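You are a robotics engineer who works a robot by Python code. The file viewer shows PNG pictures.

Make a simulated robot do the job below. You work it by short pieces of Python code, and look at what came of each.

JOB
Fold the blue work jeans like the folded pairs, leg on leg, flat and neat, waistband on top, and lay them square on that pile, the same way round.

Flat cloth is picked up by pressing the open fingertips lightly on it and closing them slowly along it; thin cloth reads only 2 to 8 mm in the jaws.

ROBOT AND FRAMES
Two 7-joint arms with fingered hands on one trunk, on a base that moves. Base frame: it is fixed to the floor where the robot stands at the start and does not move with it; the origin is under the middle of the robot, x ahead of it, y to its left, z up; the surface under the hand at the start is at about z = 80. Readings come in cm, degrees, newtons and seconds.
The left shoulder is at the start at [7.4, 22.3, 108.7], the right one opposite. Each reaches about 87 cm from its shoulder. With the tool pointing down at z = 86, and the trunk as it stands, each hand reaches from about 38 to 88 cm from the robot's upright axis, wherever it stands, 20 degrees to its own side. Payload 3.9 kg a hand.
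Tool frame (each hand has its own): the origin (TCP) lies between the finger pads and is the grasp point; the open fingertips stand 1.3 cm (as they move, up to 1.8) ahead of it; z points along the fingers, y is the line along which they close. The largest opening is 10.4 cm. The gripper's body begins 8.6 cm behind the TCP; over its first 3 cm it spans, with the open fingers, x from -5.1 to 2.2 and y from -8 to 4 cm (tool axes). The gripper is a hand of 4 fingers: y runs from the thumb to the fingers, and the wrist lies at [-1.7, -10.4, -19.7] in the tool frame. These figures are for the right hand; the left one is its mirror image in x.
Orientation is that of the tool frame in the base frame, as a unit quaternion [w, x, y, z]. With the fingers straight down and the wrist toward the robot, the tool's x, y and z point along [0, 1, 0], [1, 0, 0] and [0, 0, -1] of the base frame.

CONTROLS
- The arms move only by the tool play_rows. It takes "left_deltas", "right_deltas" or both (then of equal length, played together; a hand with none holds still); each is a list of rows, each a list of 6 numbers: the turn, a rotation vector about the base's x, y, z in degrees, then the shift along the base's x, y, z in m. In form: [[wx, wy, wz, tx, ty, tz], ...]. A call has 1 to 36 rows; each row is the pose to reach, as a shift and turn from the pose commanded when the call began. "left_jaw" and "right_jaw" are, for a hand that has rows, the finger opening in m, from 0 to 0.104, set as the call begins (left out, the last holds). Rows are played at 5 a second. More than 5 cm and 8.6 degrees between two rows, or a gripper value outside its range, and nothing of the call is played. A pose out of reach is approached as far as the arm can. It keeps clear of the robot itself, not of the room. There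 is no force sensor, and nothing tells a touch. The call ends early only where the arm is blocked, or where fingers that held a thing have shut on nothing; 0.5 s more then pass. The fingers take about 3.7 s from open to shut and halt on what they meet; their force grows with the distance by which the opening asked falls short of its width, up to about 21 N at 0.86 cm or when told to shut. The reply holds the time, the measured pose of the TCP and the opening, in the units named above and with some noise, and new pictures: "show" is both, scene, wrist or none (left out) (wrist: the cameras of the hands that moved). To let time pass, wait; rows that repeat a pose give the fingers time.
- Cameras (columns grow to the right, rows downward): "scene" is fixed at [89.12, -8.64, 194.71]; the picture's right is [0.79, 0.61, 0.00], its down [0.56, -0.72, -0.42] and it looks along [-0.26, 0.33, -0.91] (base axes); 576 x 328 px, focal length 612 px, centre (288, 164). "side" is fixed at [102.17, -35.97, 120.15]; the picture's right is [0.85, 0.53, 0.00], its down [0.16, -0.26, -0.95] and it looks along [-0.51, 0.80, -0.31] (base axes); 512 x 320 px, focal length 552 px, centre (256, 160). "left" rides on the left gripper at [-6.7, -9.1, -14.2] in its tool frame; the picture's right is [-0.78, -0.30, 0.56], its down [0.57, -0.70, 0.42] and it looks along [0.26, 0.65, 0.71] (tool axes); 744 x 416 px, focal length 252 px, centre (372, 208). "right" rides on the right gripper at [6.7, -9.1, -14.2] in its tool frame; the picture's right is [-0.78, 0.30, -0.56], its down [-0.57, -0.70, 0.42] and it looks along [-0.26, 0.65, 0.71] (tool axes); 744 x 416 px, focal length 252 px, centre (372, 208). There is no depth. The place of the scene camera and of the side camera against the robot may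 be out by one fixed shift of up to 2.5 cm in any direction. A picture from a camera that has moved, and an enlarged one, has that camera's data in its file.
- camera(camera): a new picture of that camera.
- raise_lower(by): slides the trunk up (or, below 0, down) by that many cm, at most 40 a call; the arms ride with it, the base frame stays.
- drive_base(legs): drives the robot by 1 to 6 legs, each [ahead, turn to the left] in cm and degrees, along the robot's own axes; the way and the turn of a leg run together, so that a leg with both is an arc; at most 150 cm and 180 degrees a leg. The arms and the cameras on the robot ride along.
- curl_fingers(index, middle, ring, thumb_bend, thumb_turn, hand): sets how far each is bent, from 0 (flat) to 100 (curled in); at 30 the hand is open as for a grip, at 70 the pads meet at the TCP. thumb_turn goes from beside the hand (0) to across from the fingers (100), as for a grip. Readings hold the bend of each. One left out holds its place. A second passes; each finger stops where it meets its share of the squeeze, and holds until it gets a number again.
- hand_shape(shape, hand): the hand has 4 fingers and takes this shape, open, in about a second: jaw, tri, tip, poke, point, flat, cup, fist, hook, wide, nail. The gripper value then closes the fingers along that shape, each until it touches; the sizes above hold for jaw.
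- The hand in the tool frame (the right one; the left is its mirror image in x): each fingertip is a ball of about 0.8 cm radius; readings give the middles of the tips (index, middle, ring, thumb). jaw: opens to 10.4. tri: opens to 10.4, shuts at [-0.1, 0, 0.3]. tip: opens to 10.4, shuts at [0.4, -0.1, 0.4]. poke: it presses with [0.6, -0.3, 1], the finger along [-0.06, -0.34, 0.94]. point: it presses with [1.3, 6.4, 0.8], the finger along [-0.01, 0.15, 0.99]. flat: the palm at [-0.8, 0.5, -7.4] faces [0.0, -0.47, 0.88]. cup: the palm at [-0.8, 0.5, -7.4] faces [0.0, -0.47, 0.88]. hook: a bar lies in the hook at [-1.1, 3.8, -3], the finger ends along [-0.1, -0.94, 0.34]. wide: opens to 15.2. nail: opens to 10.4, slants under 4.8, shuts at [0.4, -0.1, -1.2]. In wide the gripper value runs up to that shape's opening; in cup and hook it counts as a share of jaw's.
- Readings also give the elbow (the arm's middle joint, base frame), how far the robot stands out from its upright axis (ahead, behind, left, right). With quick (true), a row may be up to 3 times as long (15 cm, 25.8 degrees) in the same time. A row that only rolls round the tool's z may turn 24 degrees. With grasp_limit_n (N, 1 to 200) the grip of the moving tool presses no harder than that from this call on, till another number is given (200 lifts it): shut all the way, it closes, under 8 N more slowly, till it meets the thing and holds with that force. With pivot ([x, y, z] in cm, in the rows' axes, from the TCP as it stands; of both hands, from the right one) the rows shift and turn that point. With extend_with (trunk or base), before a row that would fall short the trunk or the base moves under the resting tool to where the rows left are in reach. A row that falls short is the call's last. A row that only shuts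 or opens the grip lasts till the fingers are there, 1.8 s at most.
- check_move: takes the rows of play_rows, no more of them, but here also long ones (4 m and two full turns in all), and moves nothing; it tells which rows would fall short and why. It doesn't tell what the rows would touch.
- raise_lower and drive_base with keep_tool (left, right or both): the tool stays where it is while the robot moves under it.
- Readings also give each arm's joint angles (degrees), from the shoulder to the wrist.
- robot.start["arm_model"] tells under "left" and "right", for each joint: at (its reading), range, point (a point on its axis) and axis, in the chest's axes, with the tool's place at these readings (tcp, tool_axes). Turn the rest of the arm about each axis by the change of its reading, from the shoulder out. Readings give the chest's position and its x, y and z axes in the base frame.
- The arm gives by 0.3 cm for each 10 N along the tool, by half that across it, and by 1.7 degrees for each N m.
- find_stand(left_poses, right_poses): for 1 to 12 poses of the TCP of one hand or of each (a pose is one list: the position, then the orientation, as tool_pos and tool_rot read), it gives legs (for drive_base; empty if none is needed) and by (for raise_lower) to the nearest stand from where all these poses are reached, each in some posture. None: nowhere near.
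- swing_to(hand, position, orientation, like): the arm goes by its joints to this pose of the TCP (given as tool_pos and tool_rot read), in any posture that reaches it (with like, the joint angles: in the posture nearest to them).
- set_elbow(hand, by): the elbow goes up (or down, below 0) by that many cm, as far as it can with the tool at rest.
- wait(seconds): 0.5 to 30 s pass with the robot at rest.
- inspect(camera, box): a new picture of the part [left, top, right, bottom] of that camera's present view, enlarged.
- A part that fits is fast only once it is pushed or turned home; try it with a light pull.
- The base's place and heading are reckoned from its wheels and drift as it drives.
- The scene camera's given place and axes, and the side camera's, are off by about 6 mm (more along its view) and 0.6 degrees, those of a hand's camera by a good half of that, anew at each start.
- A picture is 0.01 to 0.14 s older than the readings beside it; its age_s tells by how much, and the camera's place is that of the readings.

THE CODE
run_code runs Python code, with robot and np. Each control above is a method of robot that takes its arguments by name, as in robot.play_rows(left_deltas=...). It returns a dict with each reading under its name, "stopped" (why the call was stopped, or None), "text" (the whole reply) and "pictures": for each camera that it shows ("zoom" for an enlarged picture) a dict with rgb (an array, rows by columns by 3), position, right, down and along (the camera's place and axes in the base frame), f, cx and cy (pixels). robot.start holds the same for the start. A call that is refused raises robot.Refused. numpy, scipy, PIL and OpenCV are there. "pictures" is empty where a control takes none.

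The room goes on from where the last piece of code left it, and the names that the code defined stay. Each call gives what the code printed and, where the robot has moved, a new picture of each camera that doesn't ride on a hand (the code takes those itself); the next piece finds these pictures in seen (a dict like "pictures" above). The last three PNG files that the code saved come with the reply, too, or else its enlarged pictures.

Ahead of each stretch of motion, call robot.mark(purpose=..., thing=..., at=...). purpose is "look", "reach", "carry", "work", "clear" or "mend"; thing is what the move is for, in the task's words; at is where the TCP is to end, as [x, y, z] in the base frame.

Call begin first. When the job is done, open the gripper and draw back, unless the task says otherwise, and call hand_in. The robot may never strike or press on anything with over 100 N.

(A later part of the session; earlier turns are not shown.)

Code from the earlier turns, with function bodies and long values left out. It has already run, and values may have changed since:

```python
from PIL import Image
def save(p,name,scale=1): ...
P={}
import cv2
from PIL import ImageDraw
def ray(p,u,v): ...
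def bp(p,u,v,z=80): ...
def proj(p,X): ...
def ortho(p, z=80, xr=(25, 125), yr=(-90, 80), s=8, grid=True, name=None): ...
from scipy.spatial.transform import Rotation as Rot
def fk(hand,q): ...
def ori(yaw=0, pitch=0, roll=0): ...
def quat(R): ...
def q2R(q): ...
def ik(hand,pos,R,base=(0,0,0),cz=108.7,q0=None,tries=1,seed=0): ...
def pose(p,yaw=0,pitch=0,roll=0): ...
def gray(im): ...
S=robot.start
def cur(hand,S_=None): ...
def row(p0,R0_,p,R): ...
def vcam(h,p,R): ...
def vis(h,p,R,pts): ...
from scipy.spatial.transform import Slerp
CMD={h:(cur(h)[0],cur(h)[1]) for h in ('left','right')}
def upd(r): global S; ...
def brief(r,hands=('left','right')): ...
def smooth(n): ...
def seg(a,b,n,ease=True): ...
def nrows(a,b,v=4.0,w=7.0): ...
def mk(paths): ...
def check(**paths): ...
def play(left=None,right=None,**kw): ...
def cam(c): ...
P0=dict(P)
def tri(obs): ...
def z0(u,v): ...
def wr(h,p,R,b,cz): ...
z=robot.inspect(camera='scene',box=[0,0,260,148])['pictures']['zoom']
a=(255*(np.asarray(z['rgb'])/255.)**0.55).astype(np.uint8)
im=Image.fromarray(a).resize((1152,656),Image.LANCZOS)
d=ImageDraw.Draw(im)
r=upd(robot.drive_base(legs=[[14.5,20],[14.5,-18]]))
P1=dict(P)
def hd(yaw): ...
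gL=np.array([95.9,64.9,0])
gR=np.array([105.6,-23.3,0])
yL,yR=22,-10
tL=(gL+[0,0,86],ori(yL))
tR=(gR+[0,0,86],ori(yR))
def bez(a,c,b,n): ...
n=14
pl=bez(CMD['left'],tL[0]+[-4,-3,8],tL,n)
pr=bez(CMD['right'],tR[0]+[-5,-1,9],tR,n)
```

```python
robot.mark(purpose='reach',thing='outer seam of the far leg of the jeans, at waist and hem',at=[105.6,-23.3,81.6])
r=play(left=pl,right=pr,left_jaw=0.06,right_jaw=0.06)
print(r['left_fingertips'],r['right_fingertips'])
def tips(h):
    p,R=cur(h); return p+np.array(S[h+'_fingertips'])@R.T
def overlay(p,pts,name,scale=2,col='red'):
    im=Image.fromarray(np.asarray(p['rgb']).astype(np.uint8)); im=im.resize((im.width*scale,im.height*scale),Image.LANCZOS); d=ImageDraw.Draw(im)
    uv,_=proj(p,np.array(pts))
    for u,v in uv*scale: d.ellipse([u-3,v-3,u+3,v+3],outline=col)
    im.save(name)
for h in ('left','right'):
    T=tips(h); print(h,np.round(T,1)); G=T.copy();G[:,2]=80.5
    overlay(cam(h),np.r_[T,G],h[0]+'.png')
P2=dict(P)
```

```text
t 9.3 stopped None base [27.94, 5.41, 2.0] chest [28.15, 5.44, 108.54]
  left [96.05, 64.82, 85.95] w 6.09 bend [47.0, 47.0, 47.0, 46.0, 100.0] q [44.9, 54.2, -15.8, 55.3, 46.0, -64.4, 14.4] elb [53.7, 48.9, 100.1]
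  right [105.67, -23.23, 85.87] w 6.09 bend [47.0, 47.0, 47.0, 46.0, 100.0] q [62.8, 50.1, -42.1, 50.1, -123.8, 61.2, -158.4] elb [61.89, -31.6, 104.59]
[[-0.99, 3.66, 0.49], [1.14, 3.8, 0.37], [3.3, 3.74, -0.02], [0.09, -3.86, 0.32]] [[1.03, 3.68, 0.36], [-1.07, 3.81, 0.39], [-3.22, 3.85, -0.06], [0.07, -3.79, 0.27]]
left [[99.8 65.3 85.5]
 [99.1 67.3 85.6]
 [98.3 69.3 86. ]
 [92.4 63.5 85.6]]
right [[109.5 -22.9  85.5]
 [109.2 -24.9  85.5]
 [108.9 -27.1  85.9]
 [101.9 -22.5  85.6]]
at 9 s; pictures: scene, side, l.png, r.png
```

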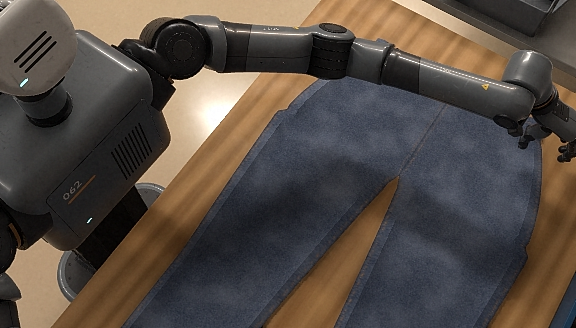

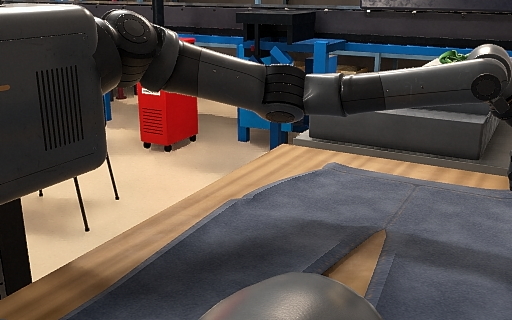

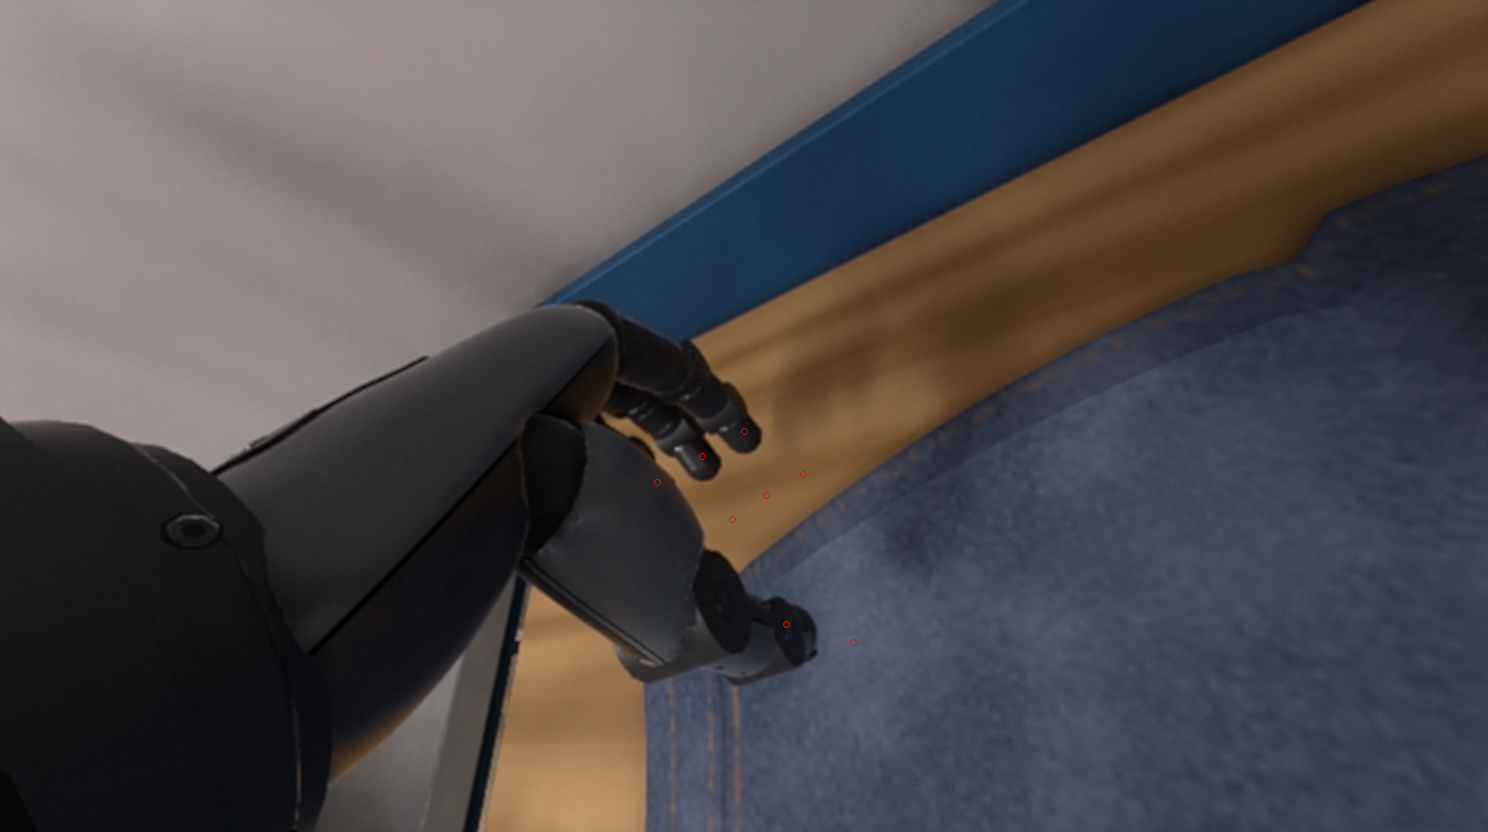

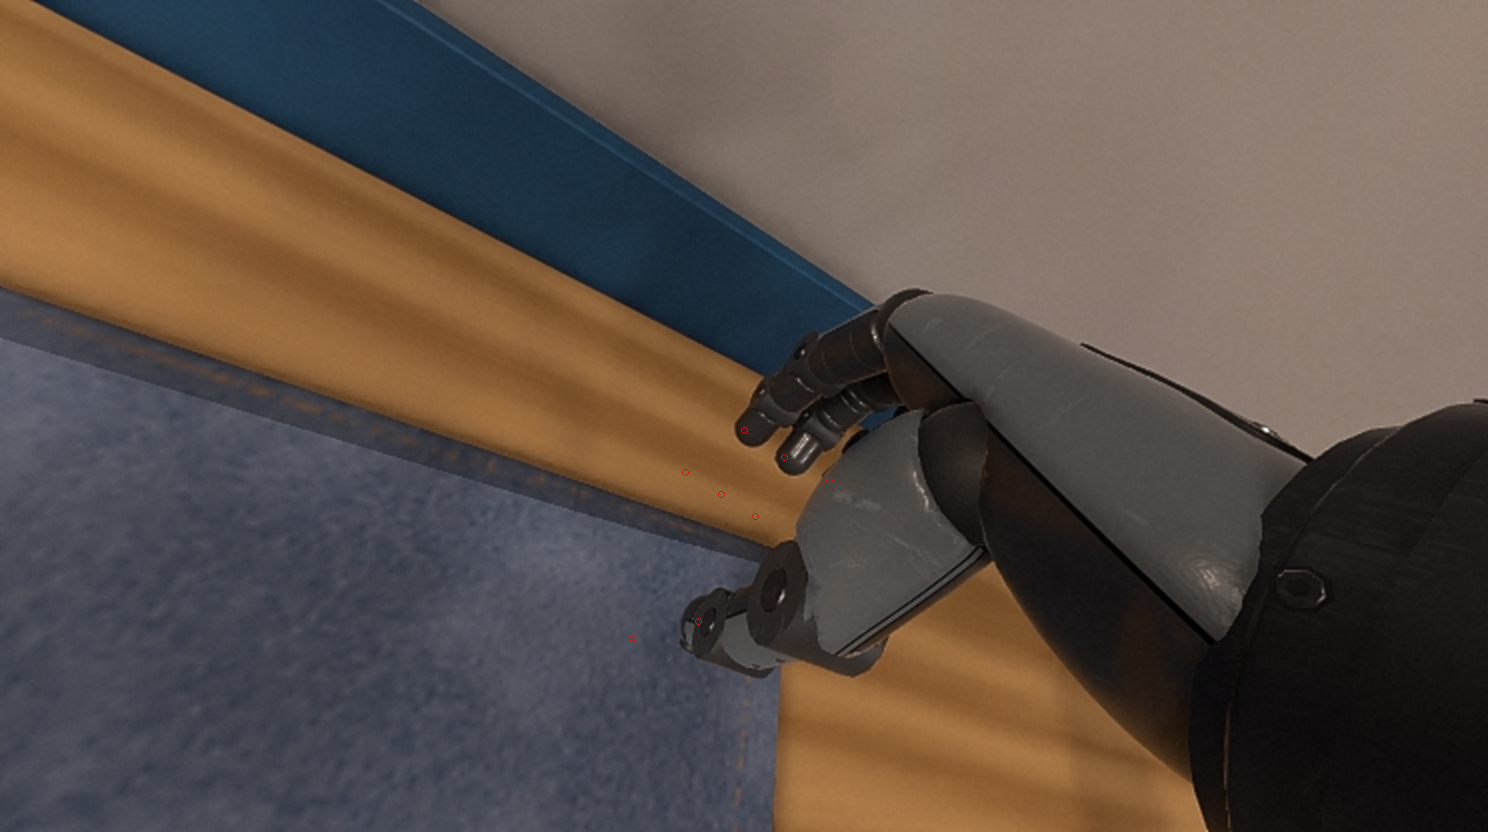

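```python
def zscan(pa,pb,xr,yr,zs):
    out=[]
    for z in zs:
        A=gray(ortho(pa,z=z,xr=xr,yr=yr,grid=False));B=gray(ortho(pb,z=z,xr=(xr[0]-3,xr[1]+3),yr=(yr[0]-3,yr[1]+3),grid=False))
        m=cv2.matchTemplate(B,A,cv2.TM_CCOEFF_NORMED); i,j=np.unravel_index(m.argmax(),m.shape)
        out.append((float(z),round(float(m.max()),2),float(-(i-24)/8),float(-(j-24)/8)))
    print(out)
zscan(P1['left'],P2['left'],(88,102),(38,48),[80,81,82])
zscan(P1['right'],P2['right'],(94,101),(-21,-15),[80,81,82])
zscan(P0['right'],P2['right'],(95,110),(-10,0),[80,81,82])
for z in (80,):
    ims=[ortho(p,z=z,xr=(100,122),yr=(-35,0),s=20) for p in (P0['right'],P1['right'],P2['right'])]
    im=Image.new('RGB',(700,1320)); [im.paste(a,(0,440*i)) for i,a in enumerate(ims)]; im.save('o1.png')
    ims=[ortho(p,z=z,xr=(98,120),yr=(25,60),s=20) for p in (P0['left'],P1['left'],P2['left'])]
    im=Image.new('RGB',(700,1320)); [im.paste(a,(0,440*i)) for i,a in enumerate(ims)]; im.save('o2.png')
print([p['position'] for p in (P0['right'],P1['right'],P2['right'],P0['left'],P1['left'],P2['left'])])
```

```text
[(80.0, 0.15, -2.5, -1.75), (81.0, 0.14, 0.125, -1.875), (82.0, 0.18, 0.5, -1.0)]
[(80.0, 0.44, -3.0, -3.0), (81.0, 0.59, -3.0, -3.0), (82.0, 0.58, -2.75, 0.375)]
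[(80.0, 0.47, -1.375, -1.25), (81.0, 0.5, -0.125, -2.0), (82.0, 0.51, 1.25, -2.75)]
[array([ 48.49,   0.73, 115.92]), array([ 72.58, -23.05, 119.19]), array([ 98.01, -15.04, 100.14]), array([ 38.9 ,  29.1 , 115.99]), array([ 65.83,  36.01, 116.01]), array([ 90.12,  55.21, 100.16])]
at 9 s; pictures: o1.png, o2.png
```

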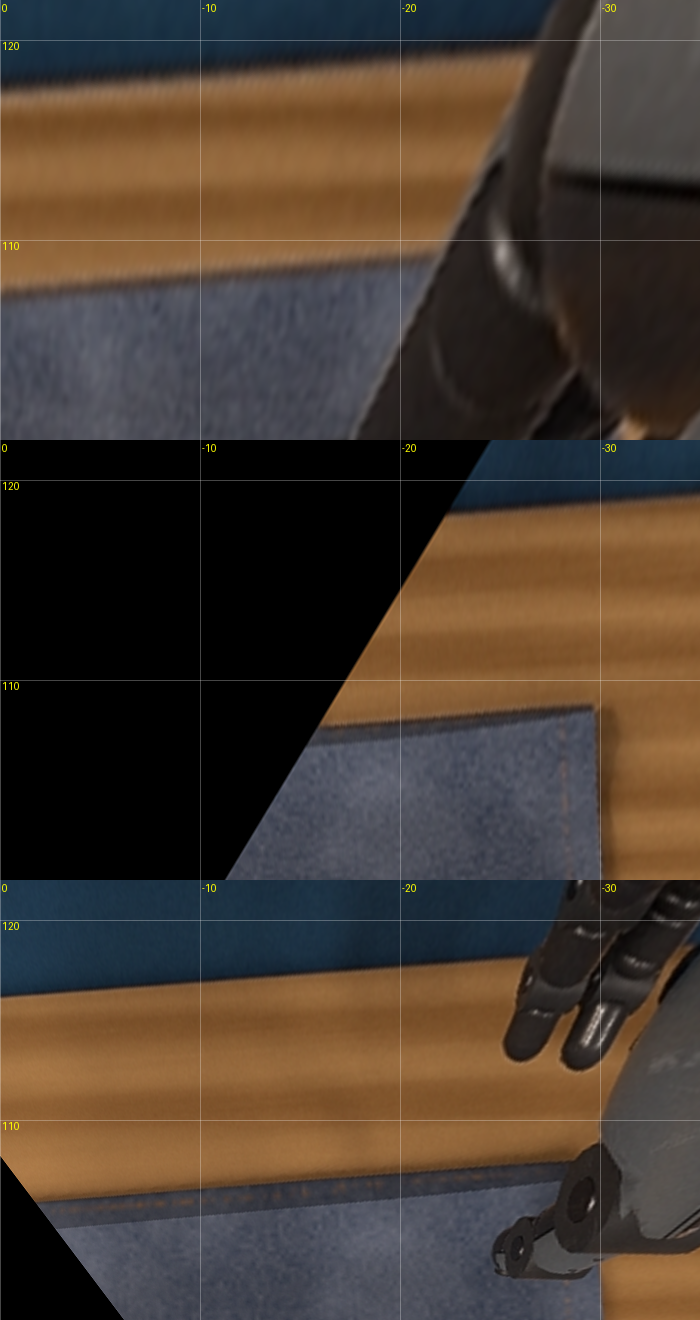

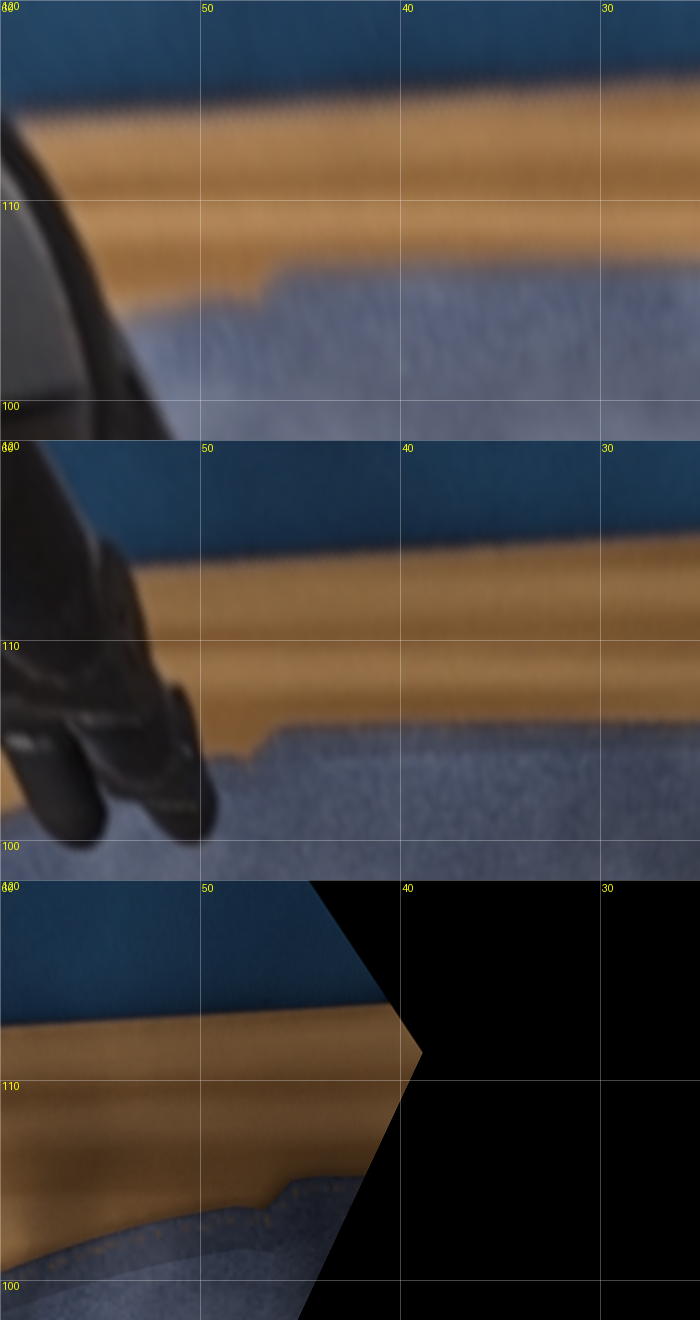

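```python
zg=81.2
pl=seg(CMD['left'],(gL+[0,0,zg],ori(yL)),6); pr=seg(CMD['right'],(gR+[0,0,zg],ori(yR)),6)
r=play(left=pl,right=pr)
print(r['left_fingertips'],r['right_fingertips'],r['left_tool_rot'],quat(ori(yL)),r['right_tool_rot'],quat(ori(yR)))
def zoomhand(h,name=None):
    box=[300,170,480,370] if h=='left' else [264,170,444,370]
    z=robot.inspect(camera=h,box=box)['pictures']['zoom']; save(z,name or h[0]+'.png',1.5); return z
zoomhand('left');zoomhand('right')
```

```text
t 10.9 stopped None base [27.94, 5.41, 2.0] chest [28.09, 5.39, 108.54]
  left [95.99, 64.87, 81.51] w 6.09 bend [47.0, 47.0, 47.0, 46.0, 100.0] q [43.1, 51.7, -16.6, 52.0, 45.0, -59.5, 13.7] elb [53.69, 48.2, 98.6]
  right [105.61, -23.35, 81.16] w 6.09 bend [47.0, 47.0, 47.0, 46.0, 100.0] q [60.1, 47.8, -43.5, 47.5, -124.4, 56.1, -158.2] elb [61.81, -31.0, 102.8]
[[-0.99, 3.66, 0.49], [1.14, 3.8, 0.37], [3.3, 3.74, -0.02], [0.09, -3.86, 0.32]] [[1.03, 3.68, 0.36], [-1.07, 3.81, 0.39], [-3.22, 3.85, -0.06], [0.07, -3.79, 0.27]] [0.0, 0.559, 0.829, 0.001] [np.float64(0.0), np.float64(0.5591929034707469), np.float64(0.8290375725550417), np.float64(0.0)] [-0.001, 0.766, 0.643, -0.002] [np.float64(0.0), np.float64(0.766044443118978), np.float64(0.6427876096865394), np.float64(0.0)]
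at 11 s; pictures: scene, side, l.png, r.png
```

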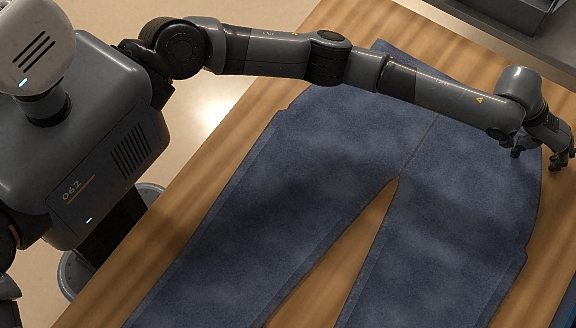

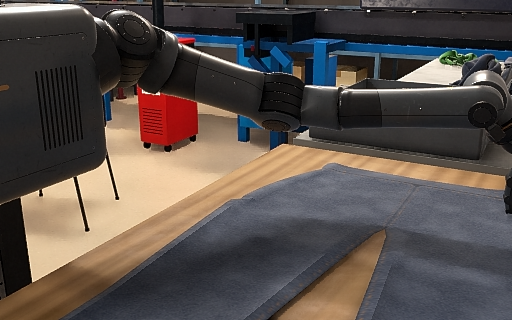

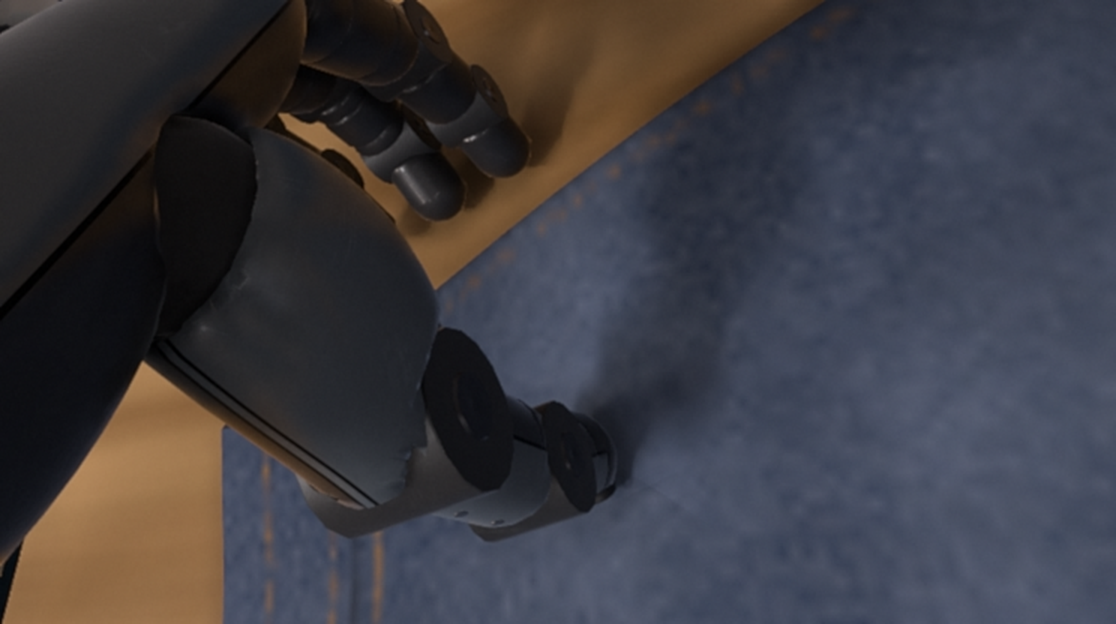

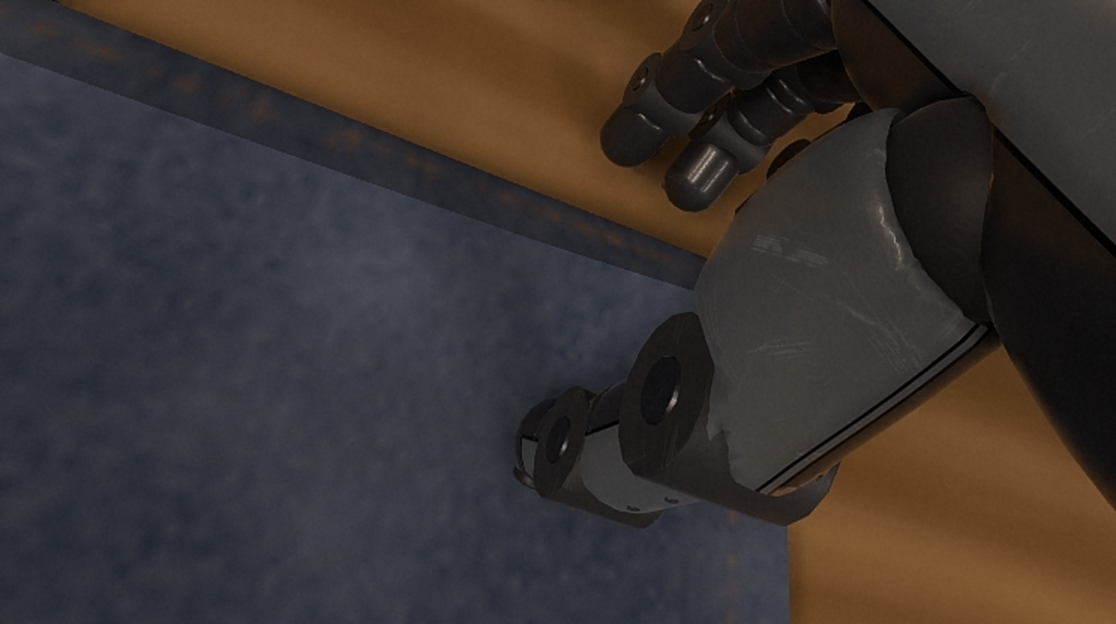

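```python
robot.mark(purpose='work',thing='pinch the outer seam of the far leg',at=(gR-2.2*hd(yR)+[0,0,81]).tolist())
n=12
pl=[(gL-2.2*min(1,(k+1)/9)*hd(yL)+[0,0,81.25],ori(yL)) for k in range(n)]
pr=[(gR-2.2*min(1,(k+1)/9)*hd(yR)+[0,0,80.9],ori(yR)) for k in range(n)]
r=play(left=pl,right=pr,left_jaw=0,right_jaw=0)
print(r['left_fingertips'],r['right_fingertips'])
zoomhand('left');zoomhand('right')
```

```text
t 13.8 stopped None base [27.94, 5.41, 2.0] chest [28.0, 5.42, 108.55]
  left [93.91, 63.98, 81.58] w 0.0 bend [70.0, 71.0, 72.0, 66.0, 100.0] q [35.8, 53.8, -13.7, 62.8, 44.1, -61.9, 17.9] elb [50.91, 49.59, 97.2]
  right [103.38, -22.84, 81.09] w 0.0 bend [70.0, 71.0, 72.0, 68.0, 100.0] q [56.9, 52.0, -44.1, 56.8, -124.8, 57.7, -153.1] elb [60.31, -33.09, 102.5]
[[-0.67, 0.48, 0.41], [1.15, 0.23, 0.41], [2.86, 0.06, 0.02], [0.12, -1.4, 0.3]] [[0.7, 0.31, 0.36], [-1.07, 0.43, 0.37], [-2.95, -0.05, 0.07], [-0.04, -1.33, 0.32]]
at 14 s; pictures: scene, side, l.png, r.png
```

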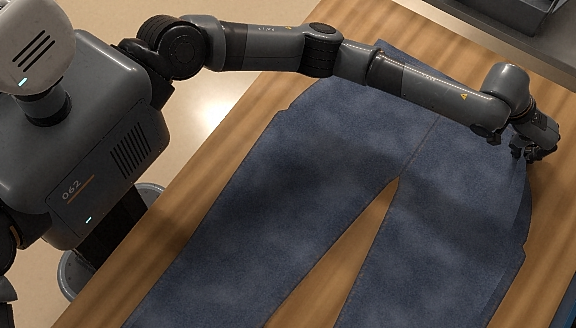

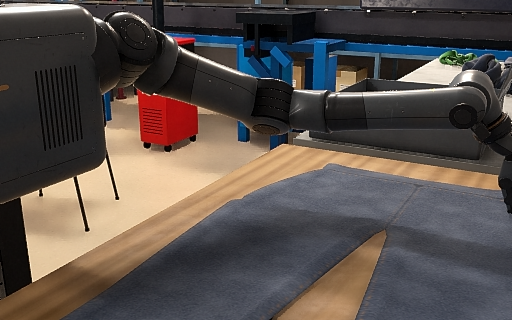

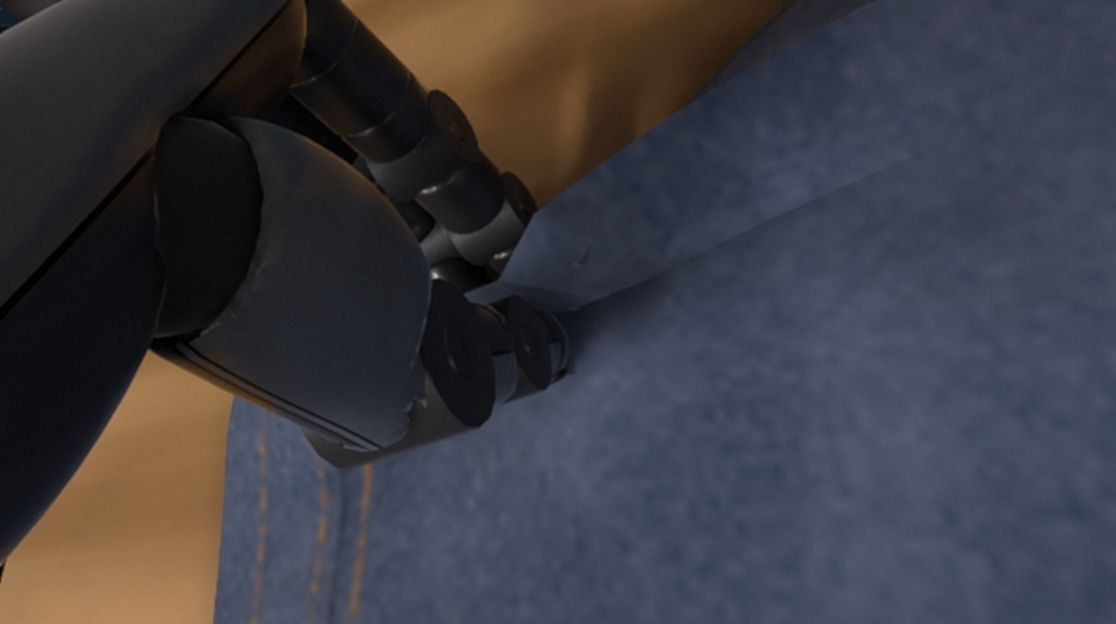

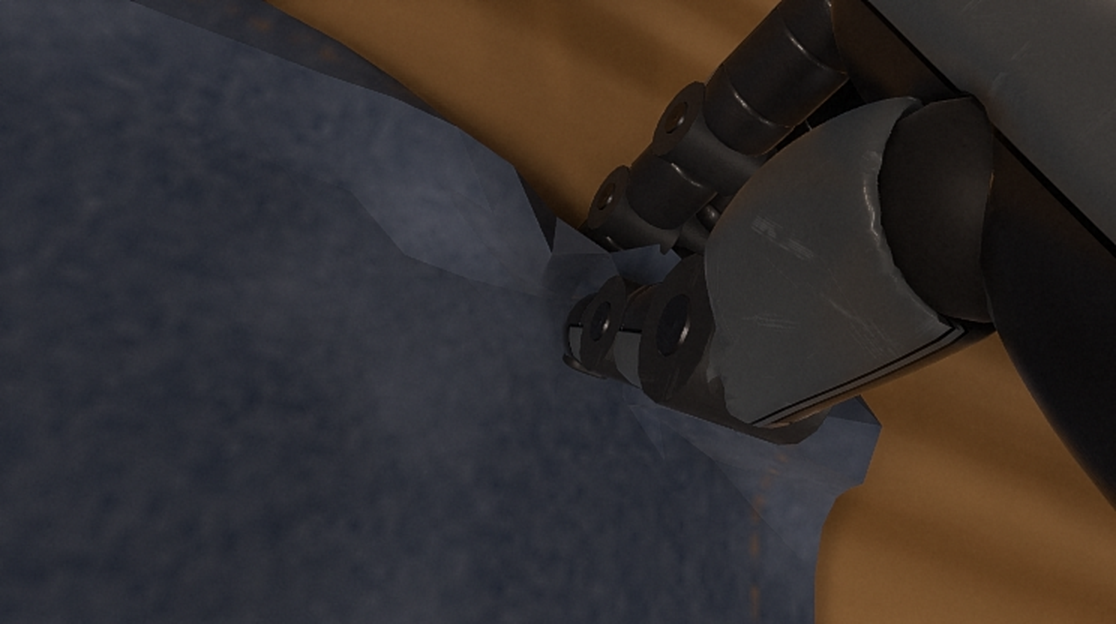

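```python
A0=np.radians(3.85); ev=np.array([np.cos(A0),np.sin(A0),0]); eu=np.array([np.sin(A0),-np.cos(A0),0]); O=np.array([75.6,45,0]); ez=np.array([0,0,1.])
def W(u,v,z): return O+u*eu+v*ev+z*ez
def UV(p): p=np.array(p,float); p=np.r_[p[:2],0]; return float((p-O)@eu),float((p-O)@ev)
uL,vL=UV(CMD['left'][0]); uR,vR=UV(CMD['right'][0]); print(uL,vL,uR,vR)
def arcL(th): t=np.radians(th); return (W(uL,vL*np.cos(t),81.3+18.0*np.sin(t)),ori(4+(yL-4)*np.cos(min(t,np.pi/2))))
def arcR(th): t=np.radians(th); return (W(uR,vR*np.cos(t),81.0+21.5*np.sin(t)),ori(4+(yR-4)*np.cos(min(t,np.pi/2))))
ths=55*smooth(11)
pl=[arcL(t) for t in ths]; pr=[arcR(t) for t in ths]
t=check(left=pl,right=pr)
if 'every row' in t:
    robot.mark(purpose='work',thing='fold the far leg onto the near leg',at=W(uR,-vR,84).tolist())
    r=play(left=pl,right=pr); print(r['left_fingertips'],r['right_fingertips'])
    save(cam('left'),'l.png',1.5);save(cam('right'),'r.png',1.5)
```

```text
-17.806742191955042 19.499828647961138 69.63356499482116 23.2102833322202
every row is in reach
left fingertips at the last pose, as now bent (base frame): [[86.2, 62.9, 95.6], [85.7, 64.7, 95.6], [85.0, 66.3, 96.0], [84.3, 63.3, 95.7]]
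right fingertips at the last pose, as now bent (base frame): [[94.0, -22.9, 98.2], [93.9, -24.7, 98.2], [93.4, -26.5, 98.5], [92.3, -23.6, 98.3]]
t 16.6 stopped None base [27.94, 5.41, 2.0] chest [28.16, 5.47, 108.59]
  left [85.71, 63.42, 95.81] w 0.0 bend [70.0, 71.0, 72.0, 66.0, 100.0] q [23.5, 68.6, 3.8, 88.0, 58.8, -79.5, 14.9] elb [43.99, 54.49, 100.98]
  right [93.6, -23.4, 98.47] w 0.0 bend [70.0, 71.0, 72.0, 68.0, 100.0] q [56.1, 74.3, -33.7, 85.8, -111.0, 75.7, -152.9] elb [54.1, -40.21, 109.21]
[[-0.71, 0.42, 0.47], [1.04, 0.36, 0.44], [2.91, 0.0, -0.02], [0.14, -1.21, 0.3]] [[0.63, 0.15, 0.37], [-1.07, 0.43, 0.37], [-2.95, -0.05, 0.07], [-0.13, -1.23, 0.29]]
at 17 s; pictures: scene, side, l.png, r.png
```

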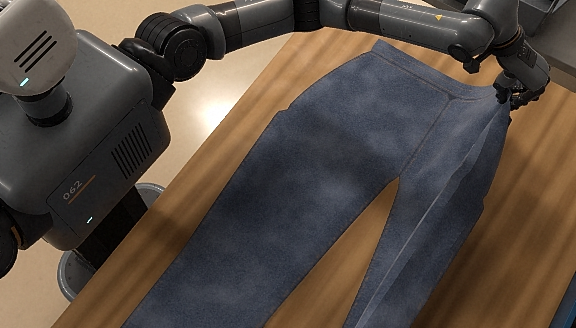

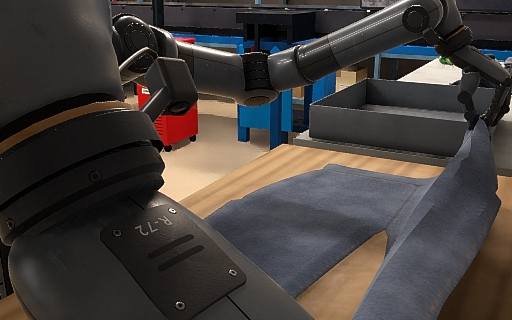

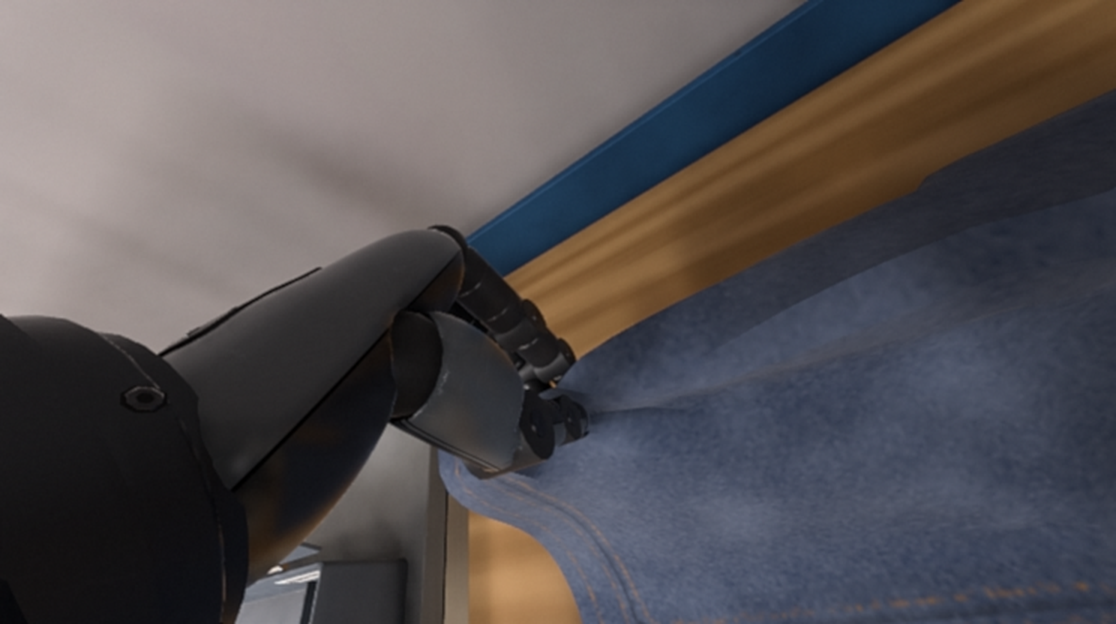

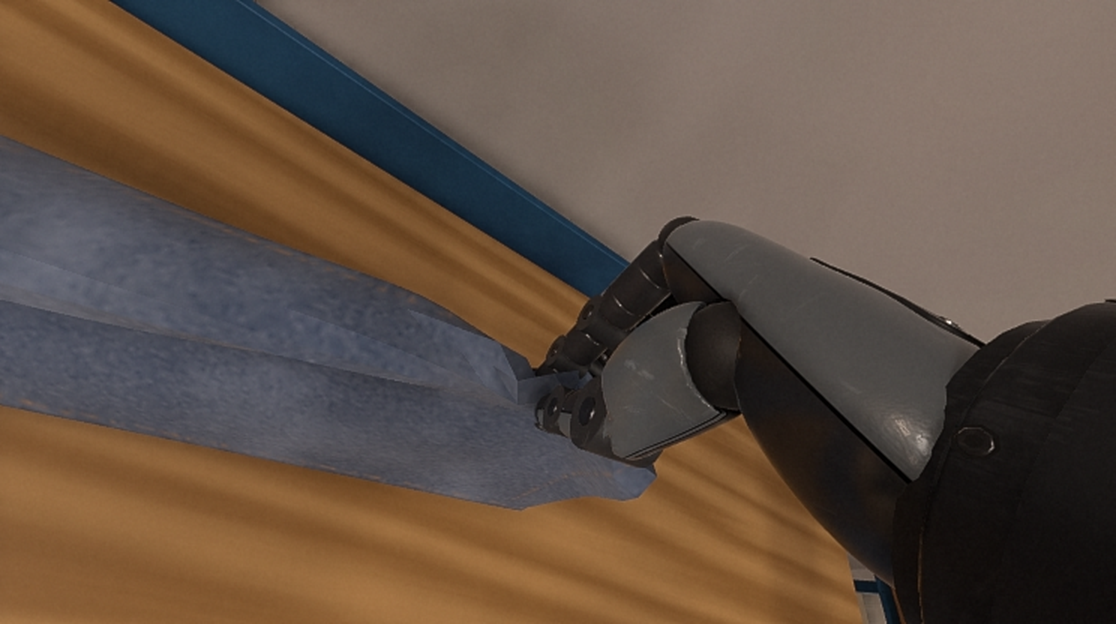

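```python
def zoom(c,box,name,s=2):
    z=robot.inspect(camera=c,box=box)['pictures']['zoom']; save(z,name,s); return z
zoom('side',[300,80,512,320],'z1.png');zoom('scene',[340,40,576,260],'z2.png');zoom('right',[300,200,480,350],'z3.png',1.5)
```

```text
at 18 s; pictures: z1.png, z2.png, z3.png
```

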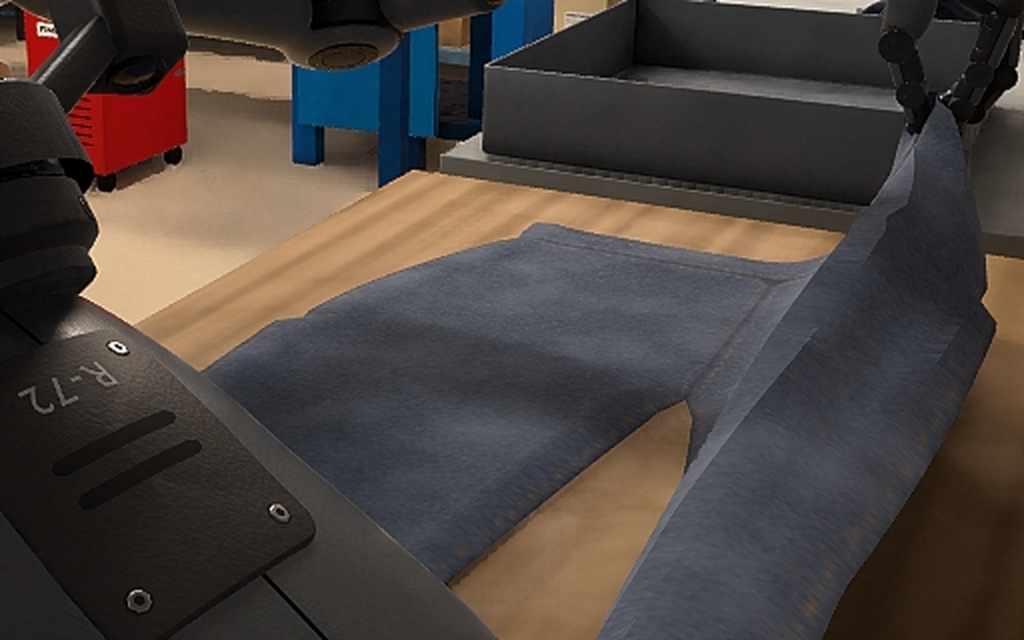

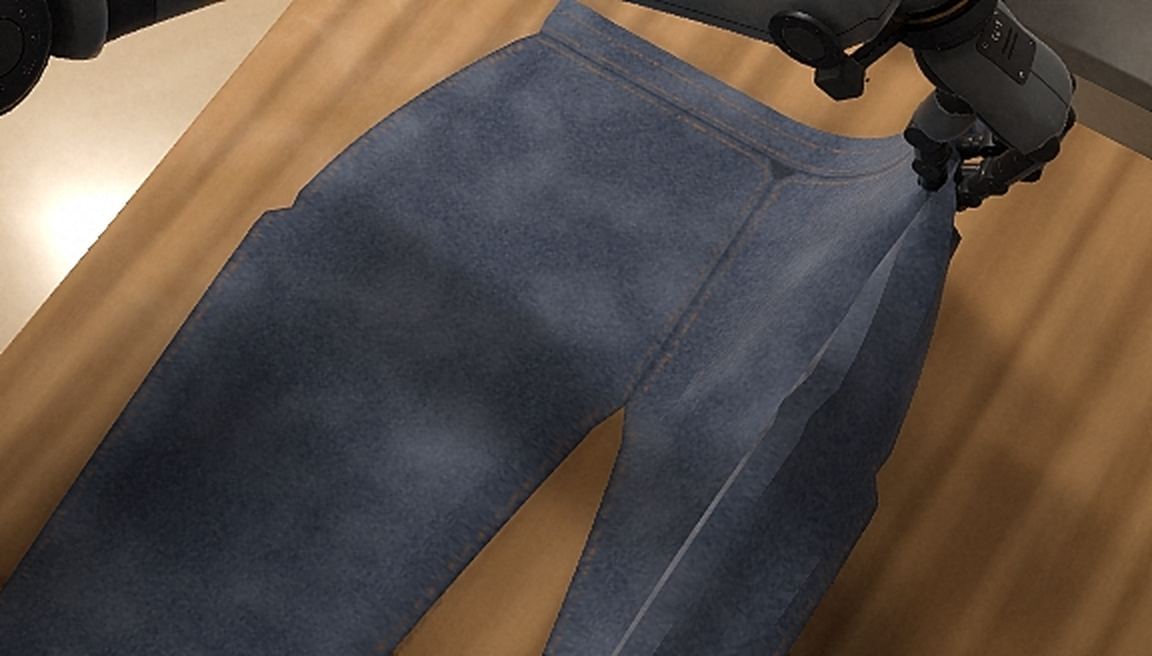

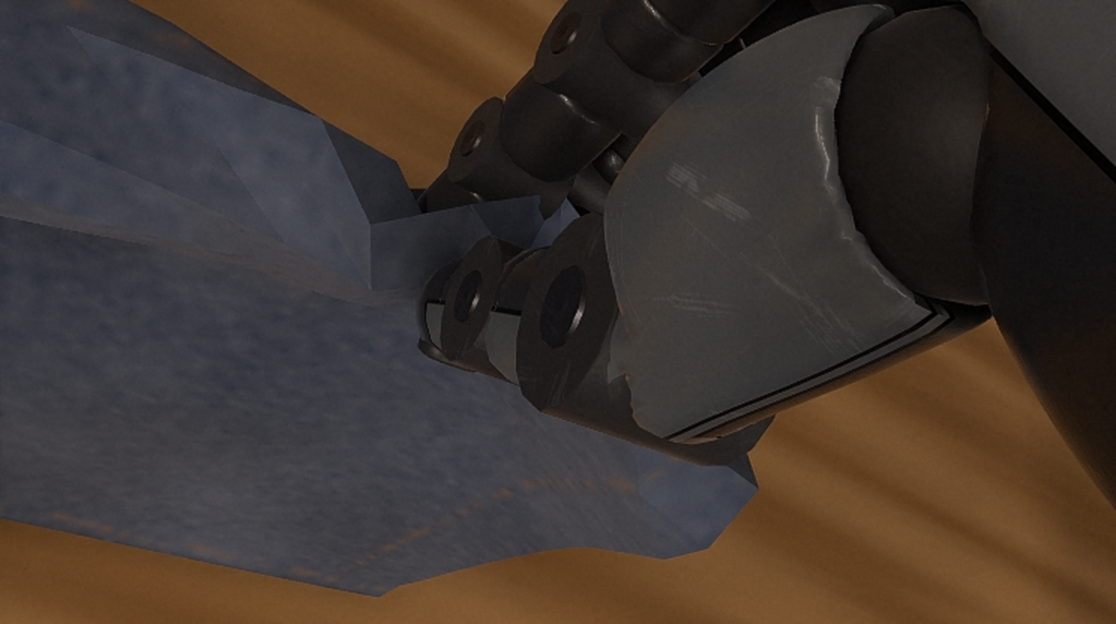

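```python
tL=(W(uL,8.5,98.3),ori(6)); tR=(W(uR,10.5,101.0),ori(2))
r=play(left=seg(CMD['left'],tL,4),right=seg(CMD['right'],tR,4))
def drive(legs,**kw):
    b0=np.array(S['robot x, y, heading']); r=upd(robot.drive_base(legs=legs,**kw)); brief(r)
    for h in CMD: CMD[h]=cur(h)
    return r
r=drive([[-17.5,0]])
print(UV(CMD['left'][0]),UV(CMD['right'][0]))
save(cam('left'),'l.png',1.5);save(cam('right'),'r.png',1.5); zoom('scene',[100,20,576,328],'z1.png')
```

```text
t 19.3 stopped None base [27.94, 5.41, 2.0] chest [28.15, 5.46, 108.59]
  left [82.99, 63.26, 98.12] w 0.0 bend [69.0, 71.0, 72.0, 66.0, 100.0] q [19.7, 70.7, 11.1, 90.4, 66.5, -82.8, 5.9] elb [42.39, 55.21, 101.59]
  right [90.8, -23.68, 100.83] w 0.0 bend [70.0, 71.0, 72.0, 68.0, 100.0] q [53.0, 79.7, -29.9, 90.1, -103.6, 75.1, -158.7] elb [51.83, -41.6, 110.3]
t 21.5 stopped None base [10.96, 4.8, 2.0] chest [10.82, 4.86, 108.57]
  left [65.85, 62.51, 98.1] w 0.0 bend [69.0, 71.0, 72.0, 66.0, 100.0] q [19.8, 70.7, 11.1, 90.4, 66.6, -82.8, 5.9] elb [25.19, 54.51, 101.62]
  right [73.38, -24.41, 100.81] w 0.0 bend [70.0, 71.0, 72.0, 68.0, 100.0] q [53.0, 79.6, -29.9, 90.1, -103.5, 75.2, -158.7] elb [34.2, -42.29, 110.32]
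(-18.125144424088678, -8.552294405943183) (69.10429816494744, -6.875498173226613)
at 23 s; pictures: scene, side, l.png, r.png, z1.png
```

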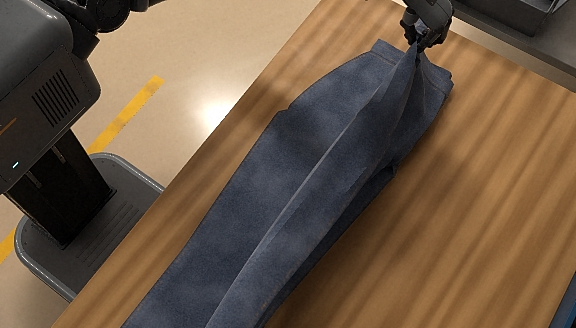

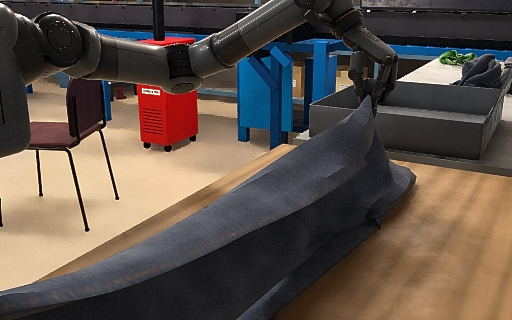

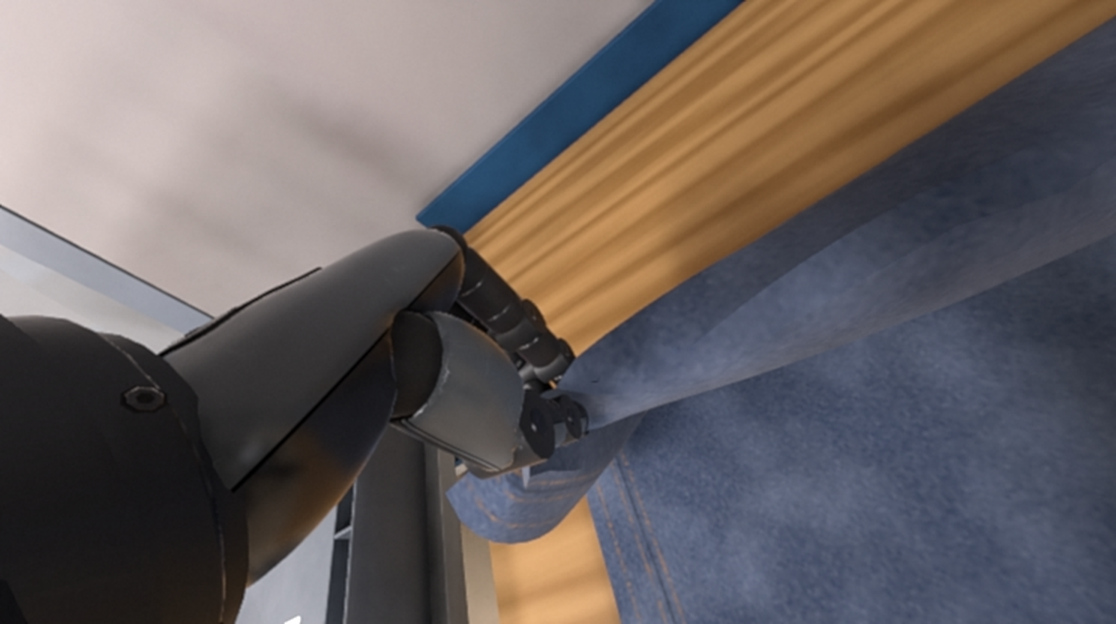

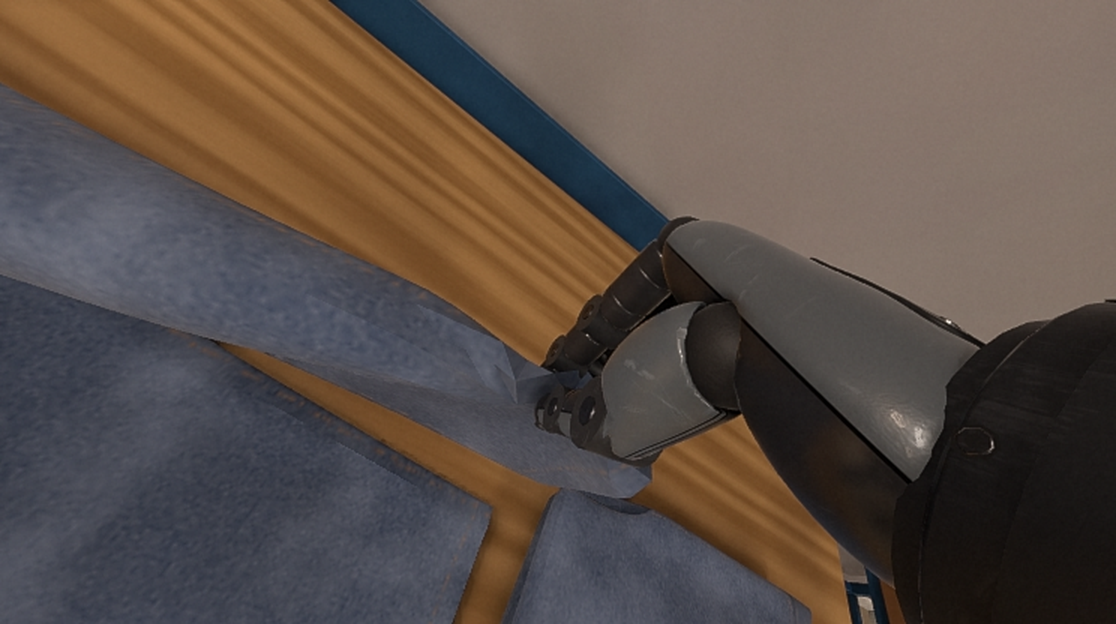

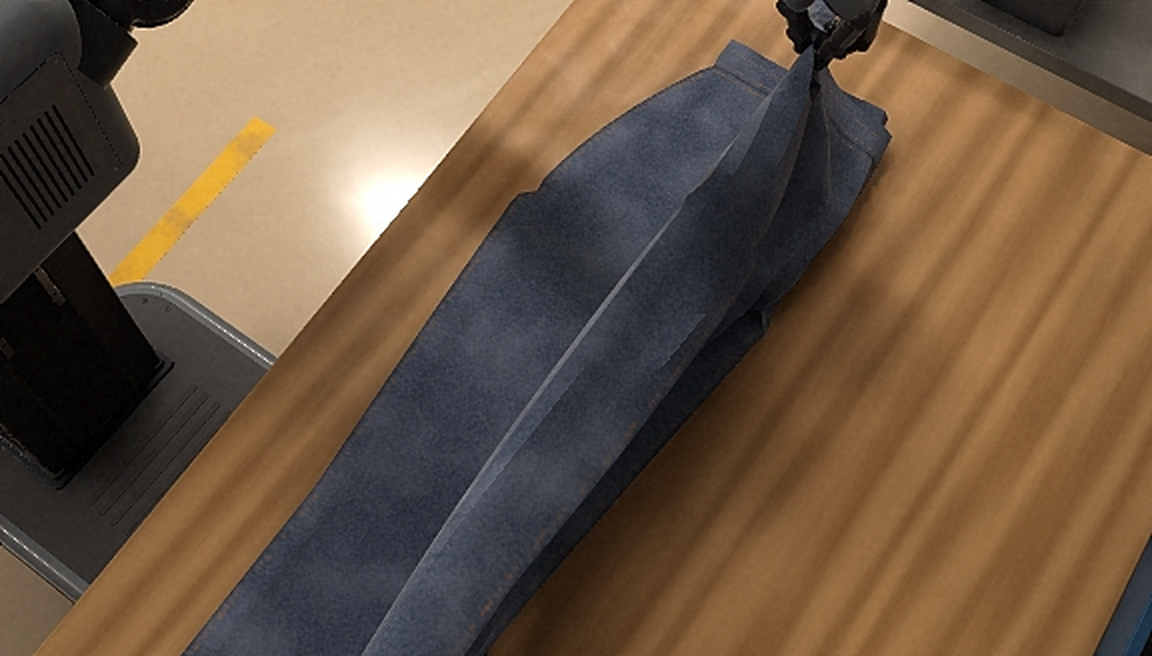

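```python
z=zoom('right',[140,200,480,390],'z1.png',2)
zoom('side',[0,150,300,320],'z2.png',2)
im=ortho(cam('right'),z=81.2,xr=(45,95),yr=(-50,20),s=14,name='o1.png')
```

```text
at 26 s; pictures: z1.png, z2.png, o1.png
```

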